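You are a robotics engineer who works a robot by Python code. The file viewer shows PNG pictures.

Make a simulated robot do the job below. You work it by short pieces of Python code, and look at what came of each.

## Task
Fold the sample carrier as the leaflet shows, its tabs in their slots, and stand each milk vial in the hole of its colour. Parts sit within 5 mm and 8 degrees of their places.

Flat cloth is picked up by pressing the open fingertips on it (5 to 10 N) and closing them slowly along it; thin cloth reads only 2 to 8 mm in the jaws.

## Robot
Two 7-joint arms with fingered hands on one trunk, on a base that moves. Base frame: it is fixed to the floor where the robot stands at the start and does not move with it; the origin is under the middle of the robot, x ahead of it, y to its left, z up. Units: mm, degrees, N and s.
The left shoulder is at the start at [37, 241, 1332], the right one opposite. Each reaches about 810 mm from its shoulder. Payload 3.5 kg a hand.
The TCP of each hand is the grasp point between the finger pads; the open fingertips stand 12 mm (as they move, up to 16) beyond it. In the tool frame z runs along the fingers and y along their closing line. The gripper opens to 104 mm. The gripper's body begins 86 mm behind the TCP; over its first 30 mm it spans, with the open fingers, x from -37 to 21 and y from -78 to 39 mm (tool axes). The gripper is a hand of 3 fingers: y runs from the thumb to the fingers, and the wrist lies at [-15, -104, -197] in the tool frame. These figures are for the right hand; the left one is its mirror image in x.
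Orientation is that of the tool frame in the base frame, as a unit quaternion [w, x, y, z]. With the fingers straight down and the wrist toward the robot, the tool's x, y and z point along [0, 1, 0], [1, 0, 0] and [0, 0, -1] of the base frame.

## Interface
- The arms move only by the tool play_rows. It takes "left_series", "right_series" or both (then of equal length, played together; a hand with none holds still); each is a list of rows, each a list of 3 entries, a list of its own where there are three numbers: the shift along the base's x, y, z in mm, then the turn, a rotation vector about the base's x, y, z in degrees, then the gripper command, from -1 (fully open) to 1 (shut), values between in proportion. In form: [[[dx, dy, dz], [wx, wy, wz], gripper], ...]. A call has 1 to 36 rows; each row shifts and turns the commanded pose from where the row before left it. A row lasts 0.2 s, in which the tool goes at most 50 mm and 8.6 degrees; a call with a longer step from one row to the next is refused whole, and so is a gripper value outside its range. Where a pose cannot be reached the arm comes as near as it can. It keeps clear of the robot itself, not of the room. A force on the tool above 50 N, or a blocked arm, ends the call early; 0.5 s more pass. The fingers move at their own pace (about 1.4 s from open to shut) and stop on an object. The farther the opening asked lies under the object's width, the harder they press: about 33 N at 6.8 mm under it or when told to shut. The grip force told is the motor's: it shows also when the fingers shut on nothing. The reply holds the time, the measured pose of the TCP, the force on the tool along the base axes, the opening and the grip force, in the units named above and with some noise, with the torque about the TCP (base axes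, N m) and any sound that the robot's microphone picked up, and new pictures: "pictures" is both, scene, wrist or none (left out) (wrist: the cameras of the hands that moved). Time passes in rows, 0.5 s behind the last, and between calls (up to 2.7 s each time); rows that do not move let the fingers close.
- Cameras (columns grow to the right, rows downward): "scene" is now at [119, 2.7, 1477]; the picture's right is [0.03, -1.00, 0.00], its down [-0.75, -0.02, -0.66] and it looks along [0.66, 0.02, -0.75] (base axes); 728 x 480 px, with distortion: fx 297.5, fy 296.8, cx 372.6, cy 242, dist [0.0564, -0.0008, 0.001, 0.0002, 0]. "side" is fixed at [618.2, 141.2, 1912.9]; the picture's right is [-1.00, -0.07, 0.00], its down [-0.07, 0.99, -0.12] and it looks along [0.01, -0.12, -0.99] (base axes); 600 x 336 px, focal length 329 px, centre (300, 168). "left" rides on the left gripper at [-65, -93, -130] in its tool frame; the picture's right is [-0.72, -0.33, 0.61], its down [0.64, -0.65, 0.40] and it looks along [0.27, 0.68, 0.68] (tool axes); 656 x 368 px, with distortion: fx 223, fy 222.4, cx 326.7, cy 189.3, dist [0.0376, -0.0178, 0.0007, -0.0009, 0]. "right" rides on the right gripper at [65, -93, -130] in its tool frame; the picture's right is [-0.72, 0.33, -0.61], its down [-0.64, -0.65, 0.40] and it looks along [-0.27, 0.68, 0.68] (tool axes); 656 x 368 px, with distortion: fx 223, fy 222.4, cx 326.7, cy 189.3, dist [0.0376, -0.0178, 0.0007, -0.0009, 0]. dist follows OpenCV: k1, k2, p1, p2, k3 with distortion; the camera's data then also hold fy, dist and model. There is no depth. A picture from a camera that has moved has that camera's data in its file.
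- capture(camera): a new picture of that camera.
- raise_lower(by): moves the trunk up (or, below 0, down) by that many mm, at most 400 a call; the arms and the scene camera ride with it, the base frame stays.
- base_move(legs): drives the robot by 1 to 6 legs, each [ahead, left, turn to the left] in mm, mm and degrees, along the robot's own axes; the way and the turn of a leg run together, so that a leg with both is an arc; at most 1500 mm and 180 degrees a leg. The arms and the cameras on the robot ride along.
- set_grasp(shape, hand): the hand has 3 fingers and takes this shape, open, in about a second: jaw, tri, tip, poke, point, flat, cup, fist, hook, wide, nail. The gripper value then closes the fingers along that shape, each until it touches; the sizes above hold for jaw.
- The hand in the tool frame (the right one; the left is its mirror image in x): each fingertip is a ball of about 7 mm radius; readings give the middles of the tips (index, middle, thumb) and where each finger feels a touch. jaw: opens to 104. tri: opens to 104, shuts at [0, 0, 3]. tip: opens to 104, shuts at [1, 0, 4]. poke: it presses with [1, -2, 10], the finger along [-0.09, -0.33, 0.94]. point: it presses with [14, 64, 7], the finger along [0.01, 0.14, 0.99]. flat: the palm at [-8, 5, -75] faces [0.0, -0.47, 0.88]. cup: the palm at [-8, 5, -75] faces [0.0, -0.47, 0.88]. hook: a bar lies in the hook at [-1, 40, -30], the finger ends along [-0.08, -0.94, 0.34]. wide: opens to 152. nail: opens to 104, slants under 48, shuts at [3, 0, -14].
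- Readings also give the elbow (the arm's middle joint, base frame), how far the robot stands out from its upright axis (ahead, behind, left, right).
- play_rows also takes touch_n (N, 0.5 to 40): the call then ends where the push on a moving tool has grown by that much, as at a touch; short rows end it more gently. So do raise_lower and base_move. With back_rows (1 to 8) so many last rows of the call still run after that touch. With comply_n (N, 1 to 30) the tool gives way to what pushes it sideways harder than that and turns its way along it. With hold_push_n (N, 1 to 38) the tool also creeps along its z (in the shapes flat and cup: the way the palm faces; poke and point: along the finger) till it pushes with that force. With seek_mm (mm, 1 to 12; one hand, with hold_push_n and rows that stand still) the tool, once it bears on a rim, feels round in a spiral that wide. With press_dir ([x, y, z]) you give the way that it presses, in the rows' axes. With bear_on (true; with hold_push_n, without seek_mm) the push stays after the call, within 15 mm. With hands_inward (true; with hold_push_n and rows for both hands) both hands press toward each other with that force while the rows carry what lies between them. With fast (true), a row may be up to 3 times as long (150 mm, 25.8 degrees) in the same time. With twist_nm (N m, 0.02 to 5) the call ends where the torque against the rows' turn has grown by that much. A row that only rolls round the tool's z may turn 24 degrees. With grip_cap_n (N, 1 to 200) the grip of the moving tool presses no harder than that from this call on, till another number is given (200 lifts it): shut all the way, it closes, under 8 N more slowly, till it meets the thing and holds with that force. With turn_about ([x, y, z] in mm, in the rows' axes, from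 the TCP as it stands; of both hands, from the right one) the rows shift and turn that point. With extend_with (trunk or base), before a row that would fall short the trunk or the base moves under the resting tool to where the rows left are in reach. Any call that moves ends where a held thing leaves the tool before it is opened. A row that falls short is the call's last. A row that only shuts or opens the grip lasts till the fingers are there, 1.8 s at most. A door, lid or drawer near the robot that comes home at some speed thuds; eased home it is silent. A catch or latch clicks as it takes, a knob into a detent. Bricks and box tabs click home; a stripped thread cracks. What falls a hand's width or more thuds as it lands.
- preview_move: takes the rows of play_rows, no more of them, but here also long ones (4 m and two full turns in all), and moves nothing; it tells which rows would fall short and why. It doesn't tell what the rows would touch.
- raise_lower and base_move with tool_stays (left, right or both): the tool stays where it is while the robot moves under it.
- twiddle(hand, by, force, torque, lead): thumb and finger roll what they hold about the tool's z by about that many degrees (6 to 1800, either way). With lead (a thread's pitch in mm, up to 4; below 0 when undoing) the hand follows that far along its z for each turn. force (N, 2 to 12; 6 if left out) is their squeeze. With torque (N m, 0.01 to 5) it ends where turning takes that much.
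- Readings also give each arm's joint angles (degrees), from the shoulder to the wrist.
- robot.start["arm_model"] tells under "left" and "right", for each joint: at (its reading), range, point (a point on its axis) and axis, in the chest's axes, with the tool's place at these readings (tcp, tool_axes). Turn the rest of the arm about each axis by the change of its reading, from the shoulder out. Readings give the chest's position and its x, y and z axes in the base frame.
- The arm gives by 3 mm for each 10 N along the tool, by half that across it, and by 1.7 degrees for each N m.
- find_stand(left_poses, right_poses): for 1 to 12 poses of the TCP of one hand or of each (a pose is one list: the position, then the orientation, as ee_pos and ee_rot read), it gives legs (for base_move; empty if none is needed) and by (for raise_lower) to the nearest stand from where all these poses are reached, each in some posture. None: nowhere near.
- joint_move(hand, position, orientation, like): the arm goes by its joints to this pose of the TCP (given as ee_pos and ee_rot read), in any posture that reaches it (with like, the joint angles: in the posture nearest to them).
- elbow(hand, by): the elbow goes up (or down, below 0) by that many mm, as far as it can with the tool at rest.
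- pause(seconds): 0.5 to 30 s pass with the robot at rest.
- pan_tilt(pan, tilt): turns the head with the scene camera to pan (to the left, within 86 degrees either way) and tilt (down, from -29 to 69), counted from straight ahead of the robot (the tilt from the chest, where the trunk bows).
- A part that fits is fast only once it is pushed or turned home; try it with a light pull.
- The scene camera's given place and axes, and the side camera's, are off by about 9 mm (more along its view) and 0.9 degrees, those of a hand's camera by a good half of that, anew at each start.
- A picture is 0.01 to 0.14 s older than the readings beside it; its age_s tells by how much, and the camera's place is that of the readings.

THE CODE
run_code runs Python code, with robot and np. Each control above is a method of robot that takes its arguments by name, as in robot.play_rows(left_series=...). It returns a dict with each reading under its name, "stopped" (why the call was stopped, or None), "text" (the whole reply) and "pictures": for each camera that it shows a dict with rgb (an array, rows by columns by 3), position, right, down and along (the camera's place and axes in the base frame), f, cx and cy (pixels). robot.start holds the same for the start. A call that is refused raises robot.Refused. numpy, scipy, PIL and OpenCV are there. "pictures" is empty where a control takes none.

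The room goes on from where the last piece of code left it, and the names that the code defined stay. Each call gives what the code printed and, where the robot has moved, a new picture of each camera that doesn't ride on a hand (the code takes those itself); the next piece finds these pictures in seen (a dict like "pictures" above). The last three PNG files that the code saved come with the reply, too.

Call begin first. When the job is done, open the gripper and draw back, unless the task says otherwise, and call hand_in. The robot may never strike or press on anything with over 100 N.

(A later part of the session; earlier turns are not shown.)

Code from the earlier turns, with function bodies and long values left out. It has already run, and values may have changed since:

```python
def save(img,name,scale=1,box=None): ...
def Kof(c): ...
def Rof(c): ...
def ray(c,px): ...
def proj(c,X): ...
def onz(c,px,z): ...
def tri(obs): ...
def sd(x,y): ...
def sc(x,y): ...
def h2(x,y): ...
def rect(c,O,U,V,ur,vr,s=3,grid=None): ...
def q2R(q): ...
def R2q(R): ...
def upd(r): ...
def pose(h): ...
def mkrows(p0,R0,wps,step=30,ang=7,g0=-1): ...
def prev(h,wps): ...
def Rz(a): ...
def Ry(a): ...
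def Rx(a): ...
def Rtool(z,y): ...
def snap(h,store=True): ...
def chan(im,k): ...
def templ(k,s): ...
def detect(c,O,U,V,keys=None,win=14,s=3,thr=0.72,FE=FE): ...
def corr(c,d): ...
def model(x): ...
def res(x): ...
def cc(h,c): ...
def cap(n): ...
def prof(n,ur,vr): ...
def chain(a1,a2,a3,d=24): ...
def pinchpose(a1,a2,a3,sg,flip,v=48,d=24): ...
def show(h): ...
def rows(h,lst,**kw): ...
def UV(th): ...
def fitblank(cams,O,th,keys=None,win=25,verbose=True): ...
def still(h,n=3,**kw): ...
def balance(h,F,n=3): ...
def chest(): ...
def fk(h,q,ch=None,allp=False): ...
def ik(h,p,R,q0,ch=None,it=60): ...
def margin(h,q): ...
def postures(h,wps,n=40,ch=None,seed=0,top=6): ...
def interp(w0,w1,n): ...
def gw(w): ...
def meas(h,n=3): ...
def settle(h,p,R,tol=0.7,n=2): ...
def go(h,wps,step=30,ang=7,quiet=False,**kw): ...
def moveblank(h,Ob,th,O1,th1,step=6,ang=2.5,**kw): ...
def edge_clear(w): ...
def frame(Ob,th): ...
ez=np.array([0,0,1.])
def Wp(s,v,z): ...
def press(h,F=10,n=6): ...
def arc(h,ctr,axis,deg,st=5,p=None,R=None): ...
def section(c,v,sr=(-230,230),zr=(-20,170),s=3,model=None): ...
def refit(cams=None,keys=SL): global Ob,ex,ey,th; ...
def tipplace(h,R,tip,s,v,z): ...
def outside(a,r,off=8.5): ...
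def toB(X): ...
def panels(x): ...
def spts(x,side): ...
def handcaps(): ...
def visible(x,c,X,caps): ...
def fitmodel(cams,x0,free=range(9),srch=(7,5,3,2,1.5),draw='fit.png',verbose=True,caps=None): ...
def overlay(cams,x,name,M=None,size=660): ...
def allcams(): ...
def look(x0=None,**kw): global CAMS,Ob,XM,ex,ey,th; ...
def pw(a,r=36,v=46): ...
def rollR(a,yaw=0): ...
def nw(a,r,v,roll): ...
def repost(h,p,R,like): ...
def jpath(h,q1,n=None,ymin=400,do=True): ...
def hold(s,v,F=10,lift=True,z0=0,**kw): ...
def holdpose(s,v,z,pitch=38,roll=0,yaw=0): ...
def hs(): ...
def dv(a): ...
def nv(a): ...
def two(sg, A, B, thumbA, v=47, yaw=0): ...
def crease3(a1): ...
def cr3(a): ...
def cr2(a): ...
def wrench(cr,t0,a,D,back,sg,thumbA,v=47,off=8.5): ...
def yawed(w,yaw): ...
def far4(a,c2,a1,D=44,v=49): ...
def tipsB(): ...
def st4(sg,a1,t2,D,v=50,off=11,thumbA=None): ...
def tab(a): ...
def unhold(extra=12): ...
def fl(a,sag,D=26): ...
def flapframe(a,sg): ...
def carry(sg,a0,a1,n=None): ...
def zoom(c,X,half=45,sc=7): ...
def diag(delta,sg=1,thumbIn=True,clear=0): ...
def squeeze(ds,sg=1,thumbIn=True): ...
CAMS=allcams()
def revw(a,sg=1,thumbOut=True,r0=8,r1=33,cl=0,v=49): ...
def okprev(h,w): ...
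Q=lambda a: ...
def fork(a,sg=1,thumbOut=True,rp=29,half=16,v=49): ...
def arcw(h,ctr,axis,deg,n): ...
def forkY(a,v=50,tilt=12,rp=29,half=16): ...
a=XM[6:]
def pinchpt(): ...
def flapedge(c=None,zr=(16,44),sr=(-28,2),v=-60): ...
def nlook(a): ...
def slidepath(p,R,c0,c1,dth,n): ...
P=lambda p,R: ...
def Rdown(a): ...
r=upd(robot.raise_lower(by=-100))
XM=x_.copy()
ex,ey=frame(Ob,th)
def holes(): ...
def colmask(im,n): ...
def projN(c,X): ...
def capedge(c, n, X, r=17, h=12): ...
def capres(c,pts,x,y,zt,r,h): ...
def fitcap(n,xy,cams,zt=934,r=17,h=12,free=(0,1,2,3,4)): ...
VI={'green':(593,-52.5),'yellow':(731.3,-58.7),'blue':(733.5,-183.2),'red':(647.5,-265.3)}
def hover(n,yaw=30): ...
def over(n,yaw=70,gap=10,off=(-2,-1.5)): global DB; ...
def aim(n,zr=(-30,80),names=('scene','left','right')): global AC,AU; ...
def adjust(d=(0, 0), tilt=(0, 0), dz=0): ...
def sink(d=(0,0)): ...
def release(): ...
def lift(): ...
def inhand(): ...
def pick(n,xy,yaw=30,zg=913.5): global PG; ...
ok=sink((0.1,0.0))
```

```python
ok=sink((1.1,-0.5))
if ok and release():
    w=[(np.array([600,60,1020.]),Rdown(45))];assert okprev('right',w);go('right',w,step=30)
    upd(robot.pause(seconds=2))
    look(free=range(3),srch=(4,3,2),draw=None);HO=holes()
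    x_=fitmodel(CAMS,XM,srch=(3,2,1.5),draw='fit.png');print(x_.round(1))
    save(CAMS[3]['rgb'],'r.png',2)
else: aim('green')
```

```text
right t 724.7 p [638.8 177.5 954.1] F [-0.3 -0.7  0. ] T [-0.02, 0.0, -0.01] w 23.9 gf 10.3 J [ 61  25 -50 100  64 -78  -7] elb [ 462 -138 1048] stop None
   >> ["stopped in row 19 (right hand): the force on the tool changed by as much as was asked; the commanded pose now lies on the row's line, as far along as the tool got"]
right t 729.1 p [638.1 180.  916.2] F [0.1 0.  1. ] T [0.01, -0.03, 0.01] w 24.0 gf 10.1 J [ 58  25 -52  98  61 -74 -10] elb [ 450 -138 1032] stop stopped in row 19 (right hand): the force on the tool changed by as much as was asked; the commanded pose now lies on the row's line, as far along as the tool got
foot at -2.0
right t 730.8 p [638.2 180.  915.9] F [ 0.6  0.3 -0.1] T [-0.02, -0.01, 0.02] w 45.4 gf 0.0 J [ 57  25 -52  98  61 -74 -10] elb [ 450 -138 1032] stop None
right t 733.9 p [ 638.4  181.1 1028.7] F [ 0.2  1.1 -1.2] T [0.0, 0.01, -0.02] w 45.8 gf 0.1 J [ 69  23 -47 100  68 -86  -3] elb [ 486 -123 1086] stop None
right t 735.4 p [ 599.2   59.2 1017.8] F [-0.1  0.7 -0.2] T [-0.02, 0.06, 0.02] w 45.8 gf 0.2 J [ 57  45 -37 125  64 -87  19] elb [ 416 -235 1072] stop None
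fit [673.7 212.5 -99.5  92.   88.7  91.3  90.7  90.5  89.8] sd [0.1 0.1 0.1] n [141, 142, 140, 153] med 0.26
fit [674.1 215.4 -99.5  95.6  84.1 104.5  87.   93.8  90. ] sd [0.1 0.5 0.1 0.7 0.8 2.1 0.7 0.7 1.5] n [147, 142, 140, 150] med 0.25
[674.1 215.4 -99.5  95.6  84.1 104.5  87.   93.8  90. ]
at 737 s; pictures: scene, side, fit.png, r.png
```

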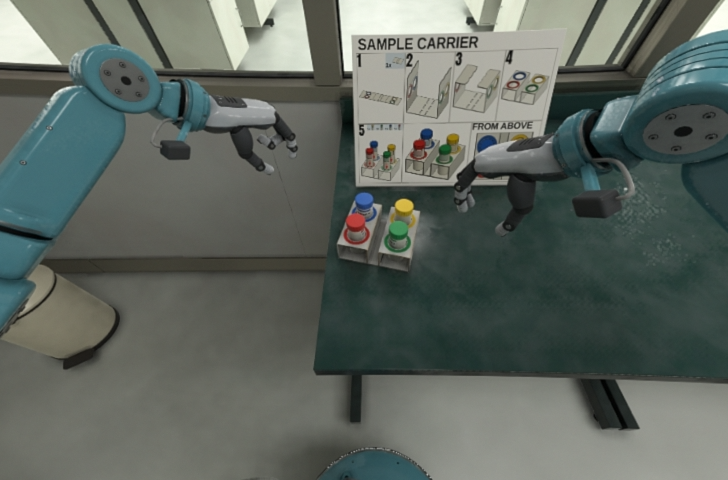

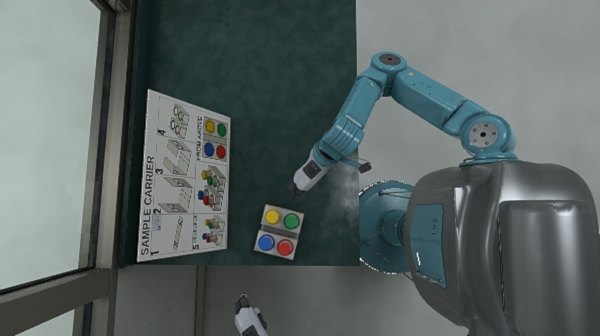

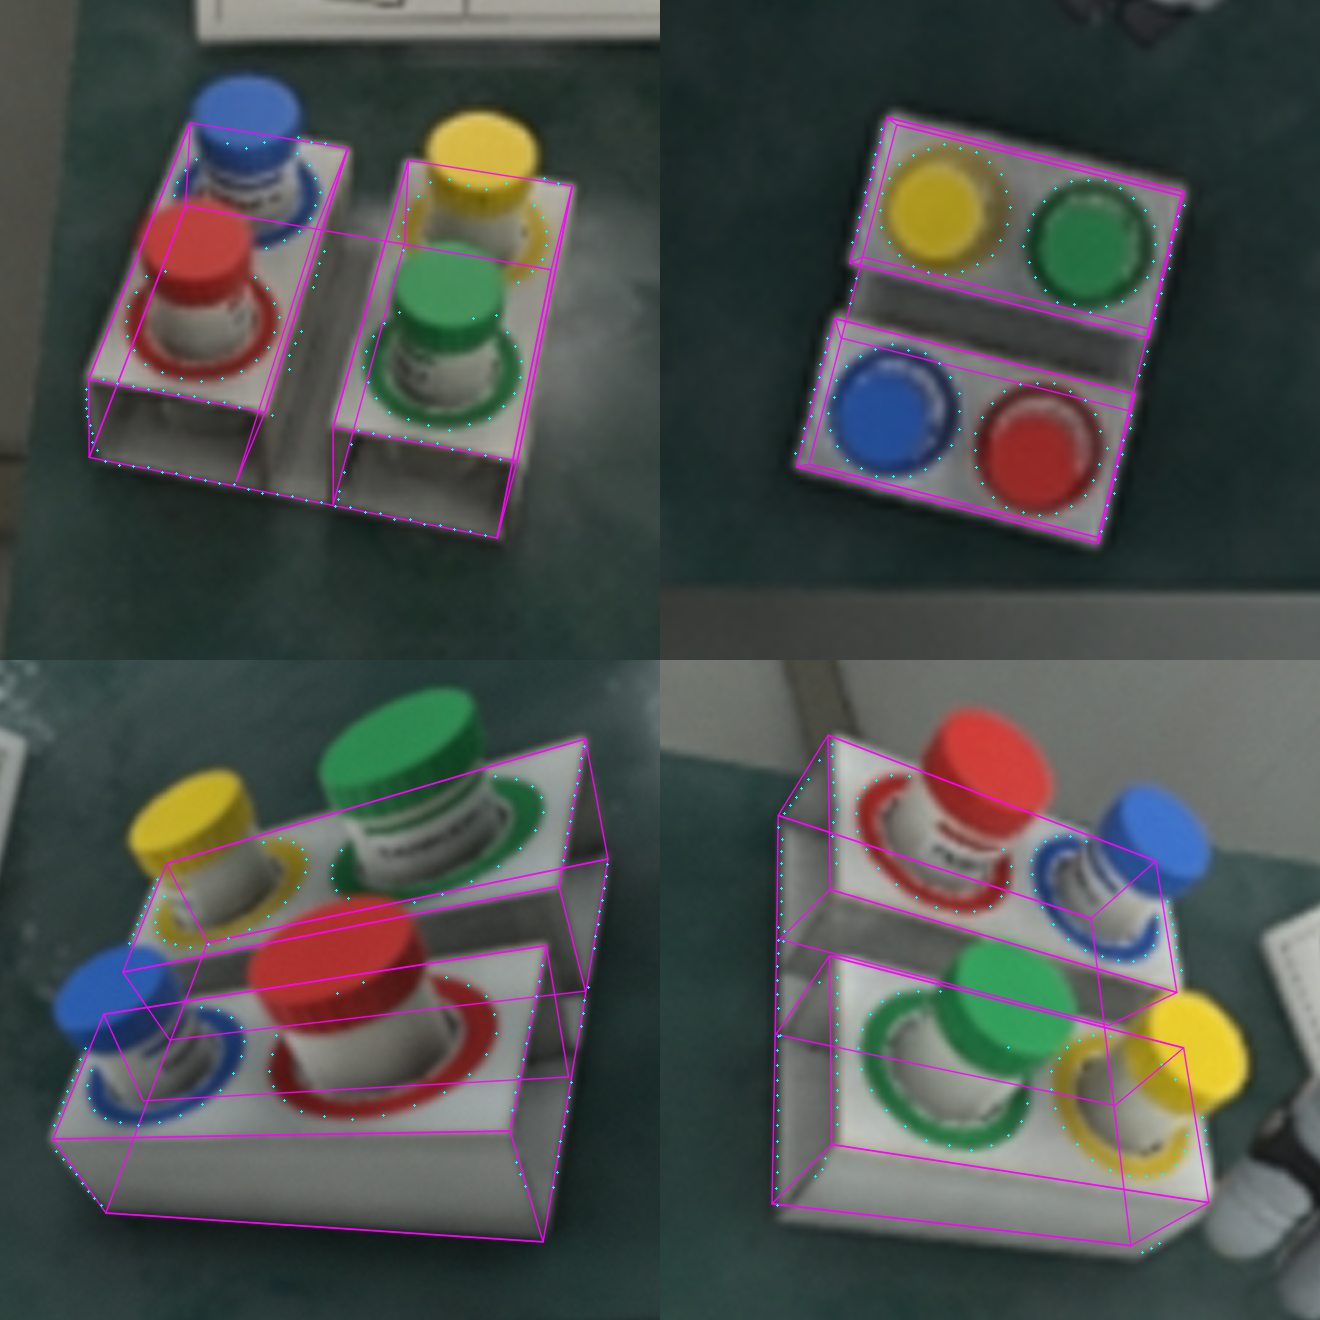

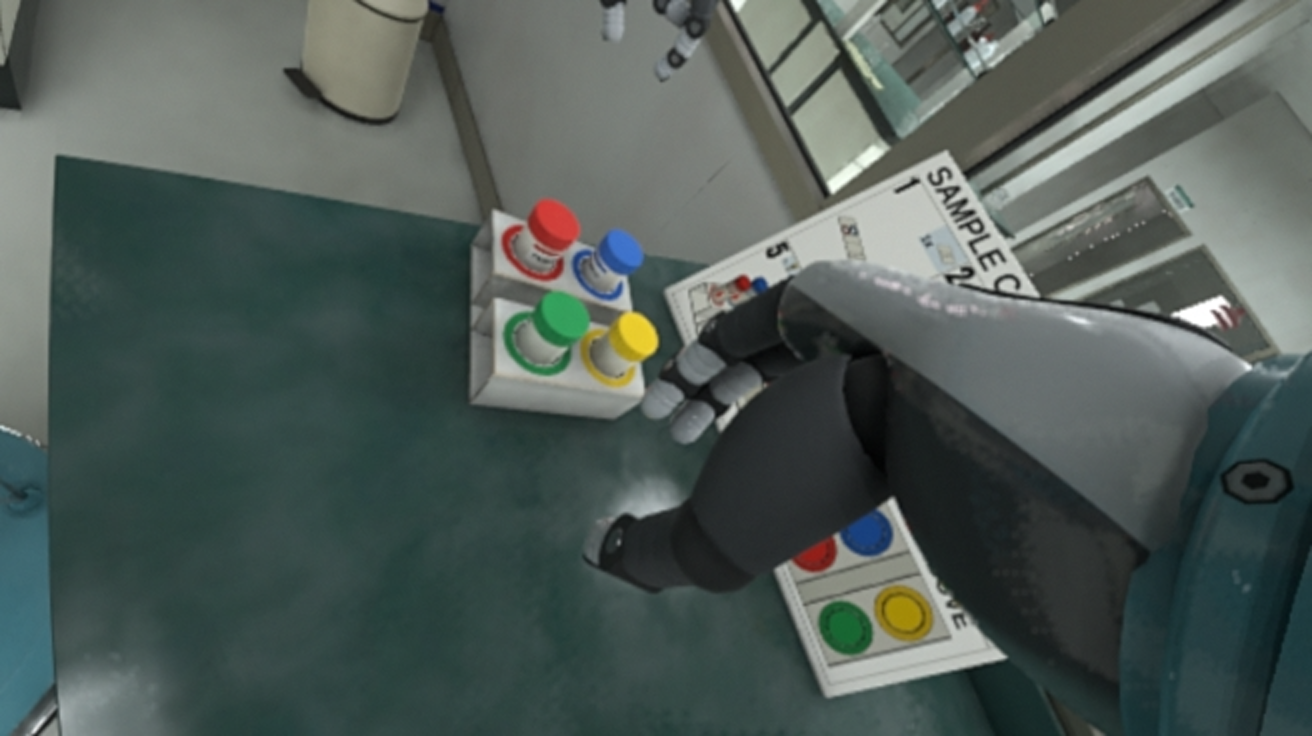

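```python
w=[(np.array([520,110,1000.]),Rdown(0)),(np.array([512,150,915.]),Rdown(-10))]
if okprev('right',w):
    go('right',w,step=25,touch_n=5);upd(robot.pause(seconds=1))
    look(free=range(3),srch=(4,3,2),draw='fit.png');HO=holes()
    c=CAMS[3];im=rect(c,Wp(0,60,0),-ex,ez,(-90,90),(-20,110),7,10);save(im,'sec.png',1)
    for n in HO:
        x,e=fitcap(n,HO[n][:2],[CAMS[0],CAMS[2],CAMS[3]],zt=937.5,r=17.5,h=14,free=(0,1,2))
        print(n,'cap top in carrier frame',toB(x[:3]).round(1),'hole',toB(HO[n]).round(1),round(e,2))
    save(zoom(c,Wp(0,30,35),100,6),'r.png',1)
```

```text
right t 745.5 p [510.3 151.6 915.4] F [ 0.1  0.6 -0.6] T [-0.01, 0.04, -0.01] w 45.8 gf 0.1 J [  79   21  -95  132   38 -112  118] elb [ 499 -109 1109] stop None
fit [673.4 212.6 -99.6  92.   88.7  91.3  90.7  90.5  89.8] sd [0.1 0.1 0.1] n [127, 142, 144, 126] med 0.25
red cap top in carrier frame [39.1 27.8 85.2] hole [39.4 29.  44.6] 0.54
blue cap top in carrier frame [ 38.3 -30.7  85.2] hole [ 39.4 -29.   44.6] 0.39
green cap top in carrier frame [-40.8  28.2  85.2] hole [-40.4  29.   44.4] 0.39
yellow cap top in carrier frame [-41.1 -30.6  85.2] hole [-40.4 -29.   44.4] 0.52
at 746 s; pictures: scene, side, fit.png, sec.png, r.png
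```

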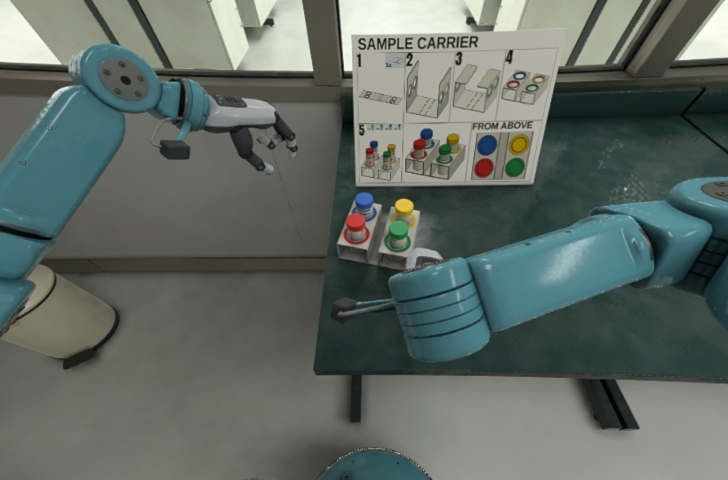

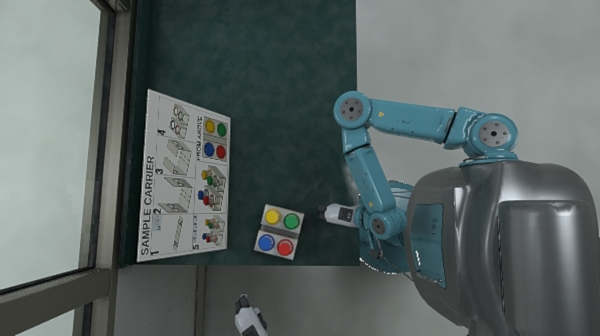

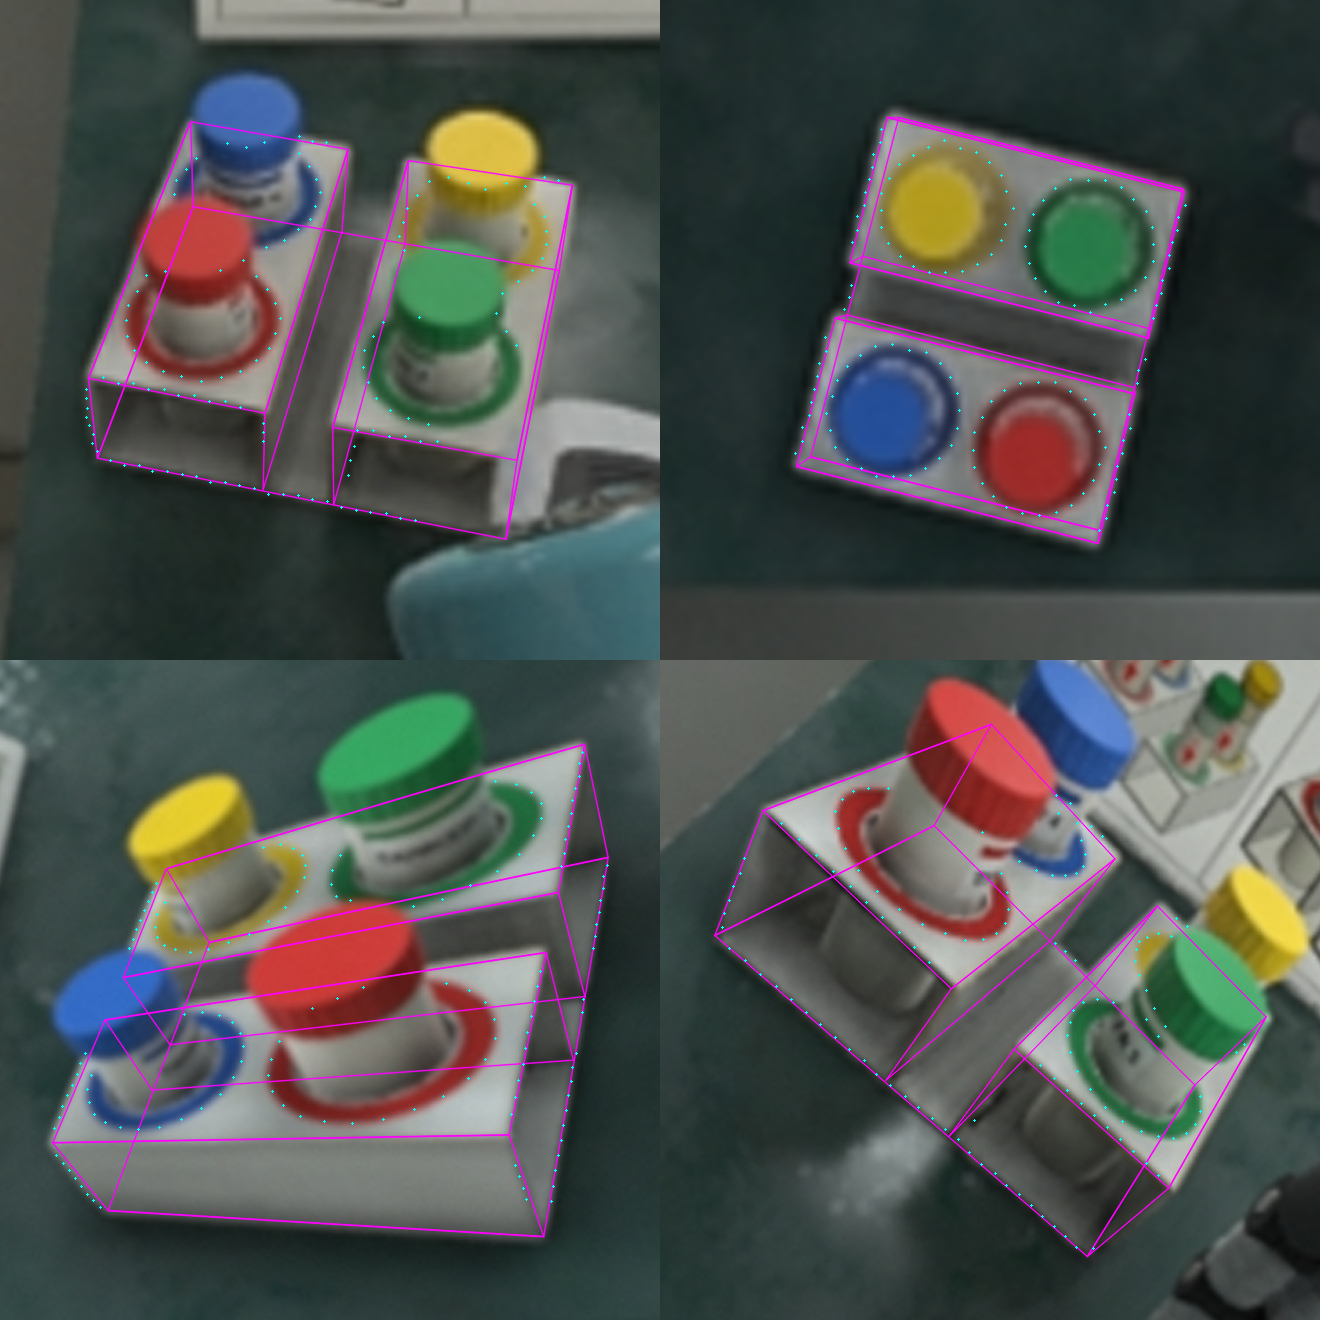

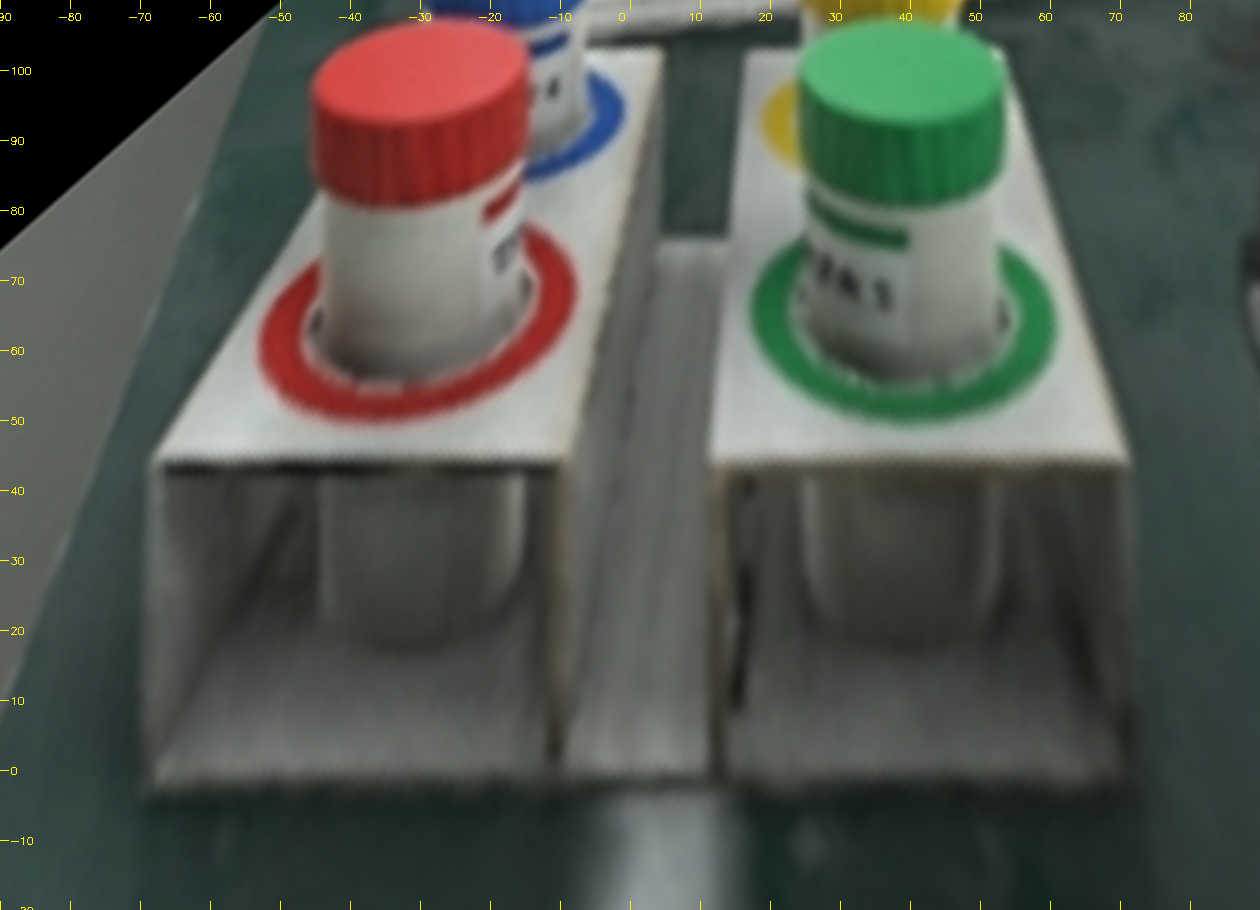

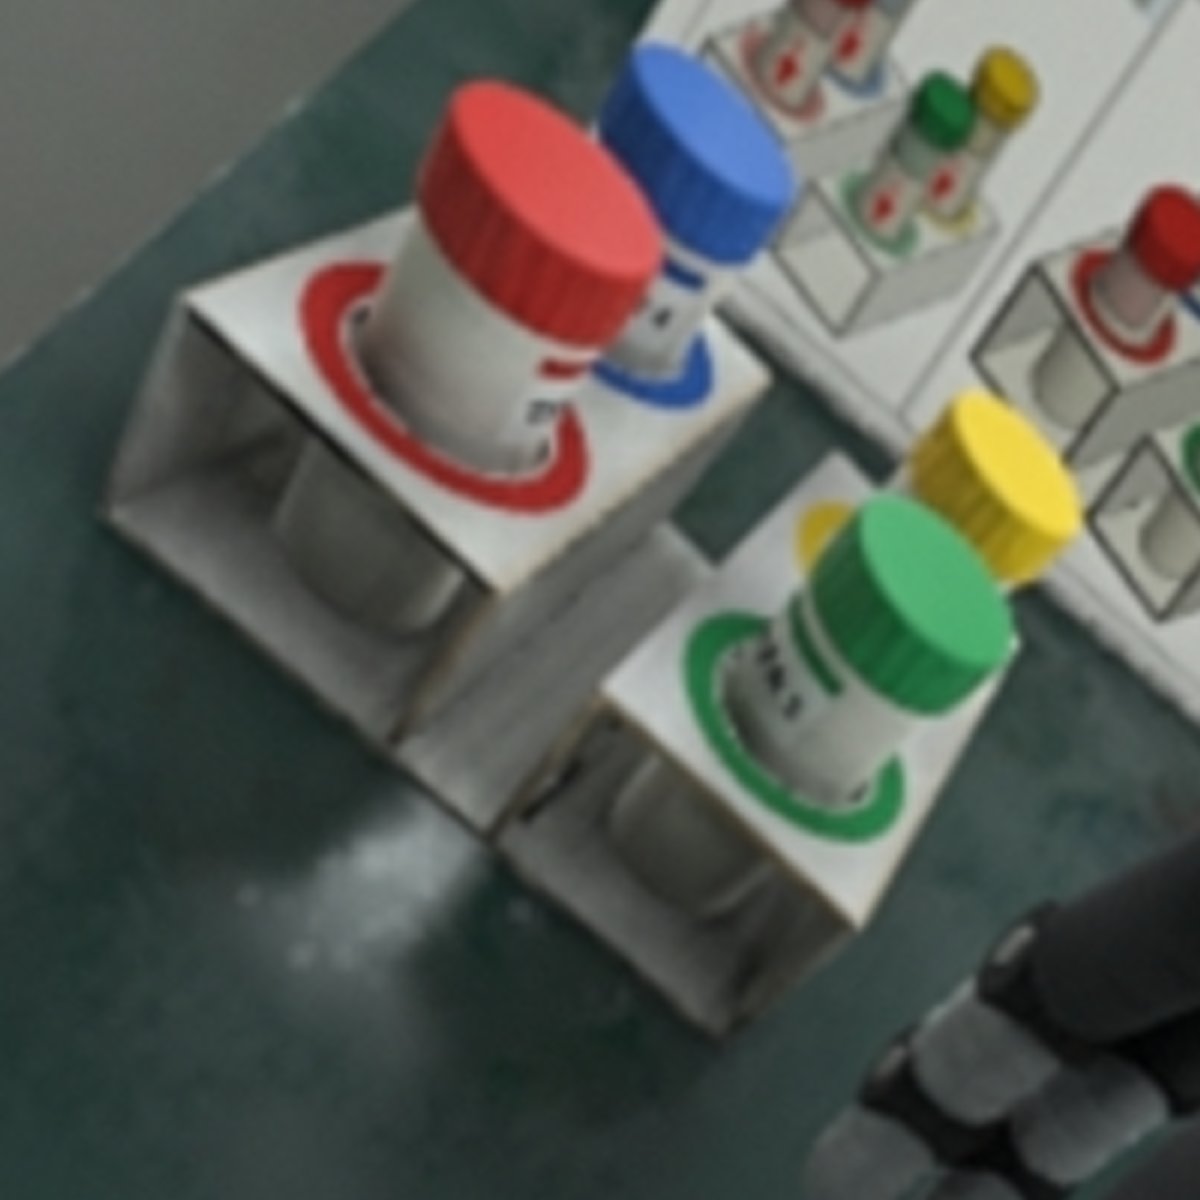

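```python
w=[(np.array([515,120,1010.]),Rdown(0)),(np.array([540,-160,1090.]),Rdown(25))]
assert okprev('right',w);go('right',w,step=30);rows('right',[[[0,0,0],[0,0,0],-1]]*2)
w=[(np.array([600,500,1090.]),Rdown(-30))]
assert okprev('left',w);go('left',w,step=30);rows('left',[[[0,0,0],[0,0,0],-1]]*2)
r=upd(robot.pause(seconds=8));print([l for l in r['text'].split('\n') if 'heard' in l])
look(free=range(3),srch=(4,3,2),draw='fit.png');HO=holes()
for n in HO:
    x,e=fitcap(n,HO[n][:2],[CAMS[0],CAMS[2]],zt=938.5,r=17.5,h=14,free=(0,1));print(n,toB(x[:3]).round(1),toB(HO[n]).round(1),round(e,2))
a=robot.start['pictures']['side']['rgb'] if robot.start.get('pictures') and 'side' in robot.start['pictures'] else None
if a is not None: save(np.vstack([a,CAMS[1]['rgb']]),'cmp.png',2)
```

```text
right hand would fall short: row 2 (row 2: joint 4 at its end (1 is at the shoulder); short by 269.0 mm and 23.0 degrees; another posture of the arm reaches the last pose; with extend_with the robot looks for a place from which the rows are in reach)
right fingertips at the last pose, as now bent (base frame): [[567.0, -143.0, 1087.0], [574.0, -158.0, 1087.0], [513.0, -175.0, 1088.0]]
Traceback (most recent call last):
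  File "code148", line 2, in <module>
    assert okprev('right',w);go('right',w,step=30);rows('right',[[[0,0,0],[0,0,0],-1]]*2)
           ~~~~~~^^^^^^^^^^^
AssertionError
at 746 s; pictures: scene, side
```

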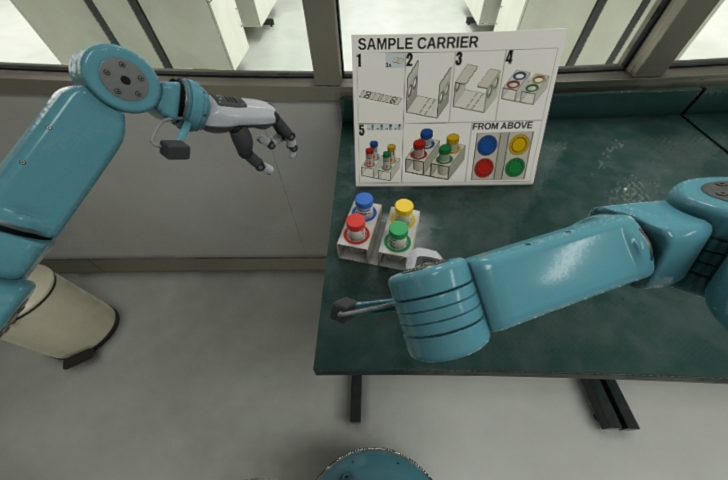

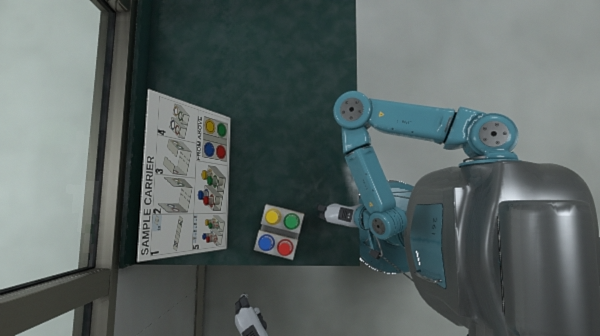

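```python
w=[(np.array([525,115,1005.]),Rdown(0)),(np.array([600,50,1030.]),Rdown(45)),(np.array([630,-170,1080.]),Rdown(45))]
assert okprev('right',w);go('right',w,step=30);rows('right',[[[0,0,0],[0,0,0],-1]]*2)
w=[(np.array([640,500,1080.]),Rdown(-35))]
assert okprev('left',w);go('left',w,step=30);rows('left',[[[0,0,0],[0,0,0],-1]]*2)
r=upd(robot.pause(seconds=8));print([l for l in r['text'].split('\n') if 'heard' in l])
look(free=range(3),srch=(4,3,2),draw='fit.png');HO=holes()
for n in HO:
    x,e=fitcap(n,HO[n][:2],[CAMS[0],CAMS[2]],zt=938.5,r=17.5,h=14,free=(0,1));print(n,toB(x[:3]).round(1),toB(HO[n]).round(1),round(e,2))
a=robot.start['pictures']['side']['rgb'] if robot.start.get('pictures') and 'side' in robot.start['pictures'] else None
if a is not None: save(np.vstack([a,CAMS[1]['rgb']]),'cmp.png',2)
```

```text
right t 750.6 p [ 632.4 -172.9 1081.1] F [-0.7  0.3  0.4] T [-0.03, -0.01, 0.0] w 45.8 gf 0.1 J [ 96  81 -74 100 106 -70 -23] elb [ 308 -334 1209] stop None
right t 752.0 p [ 632.2 -172.7 1081.6] F [ 0.2 -0.2  0.1] T [-0.01, 0.01, 0.0] w 104.0 gf 0.1 J [ 96  81 -74 100 106 -70 -22] elb [ 312 -336 1208] stop None
left t 753.7 p [ 638.1  500.2 1079.8] F [ 0.1 -0.3 -0.1] T [0.0, -0.05, -0.02] w 33.0 gf 0.0 J [ 66  52 -30 103  77 -89  -1] elb [ 353  671 1117] stop None
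left t 759.0 p [ 637.9  500.1 1081.1] F [-0.4  0.2  0. ] T [-0.01, -0.01, 0.0] w 93.1 gf 0.0 J [ 66  52 -30 103  77 -89  -2] elb [ 355  674 1118] stop None
[]
fit [672.9 212.1 -99.8  92.   88.7  91.3  90.7  90.5  89.8] sd [0.1 0.1 0.1] n [150, 142, 158, 126] med 0.25
red [39.3 28.  85.1] [39.4 29.  44.6] 0.81
blue [ 37.9 -31.3  85.1] [ 39.4 -29.   44.6] 0.45
green [-41.2  27.9  85.1] [-40.4  29.   44.4] 0.55
yellow [-41.5 -31.7  85.1] [-40.4 -29.   44.4] 0.46
at 768 s; pictures: scene, side, fit.png, cmp.png
```

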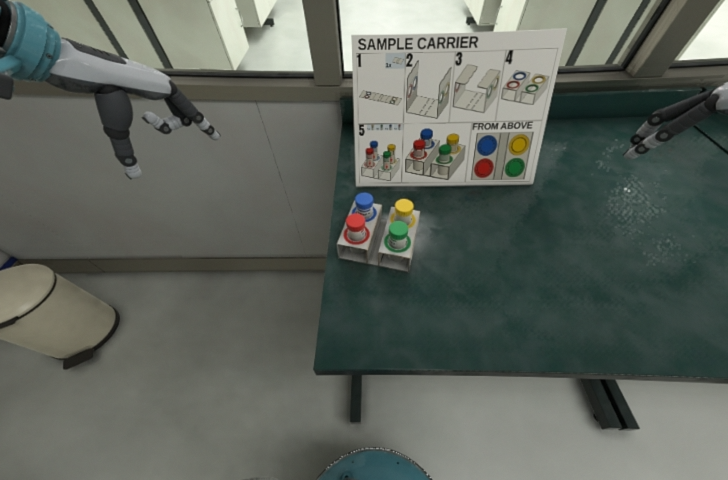

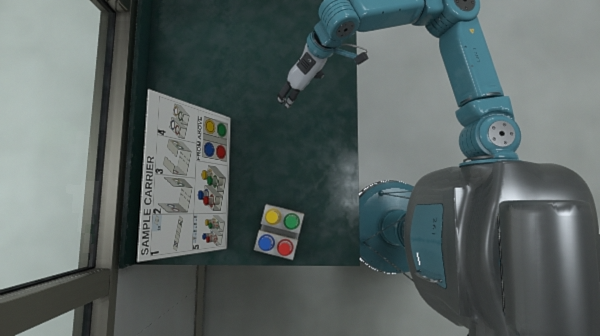

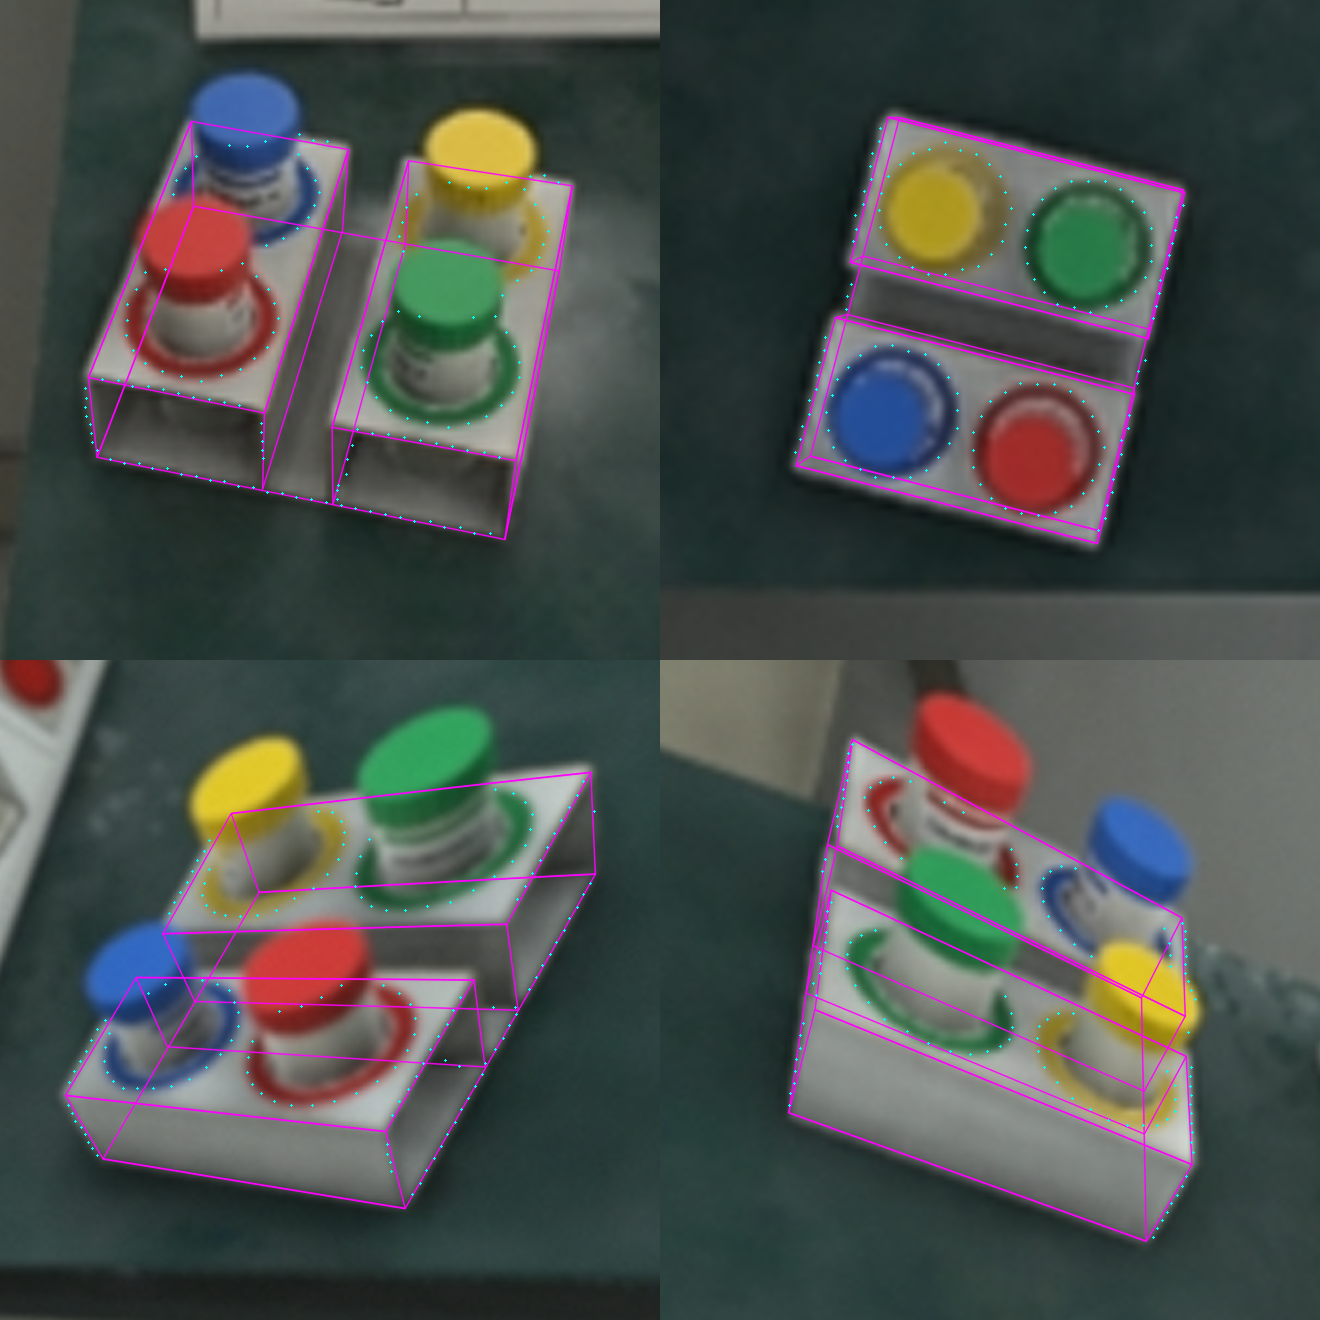

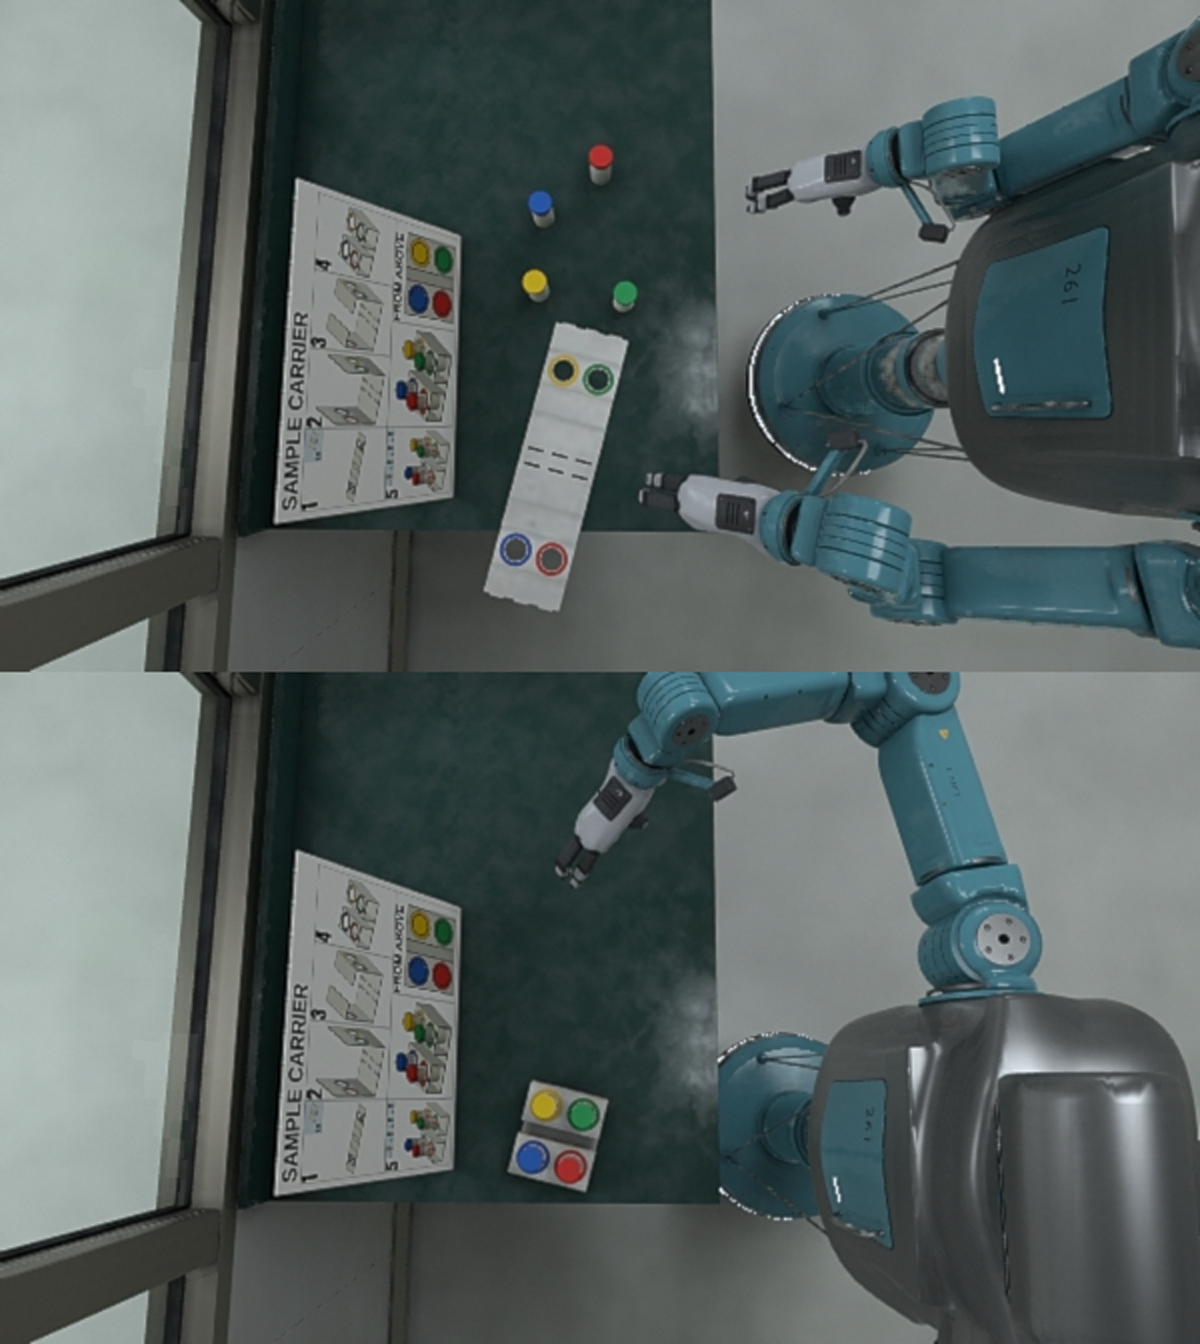

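Request:
hand_in()

```text
Handed in.
```

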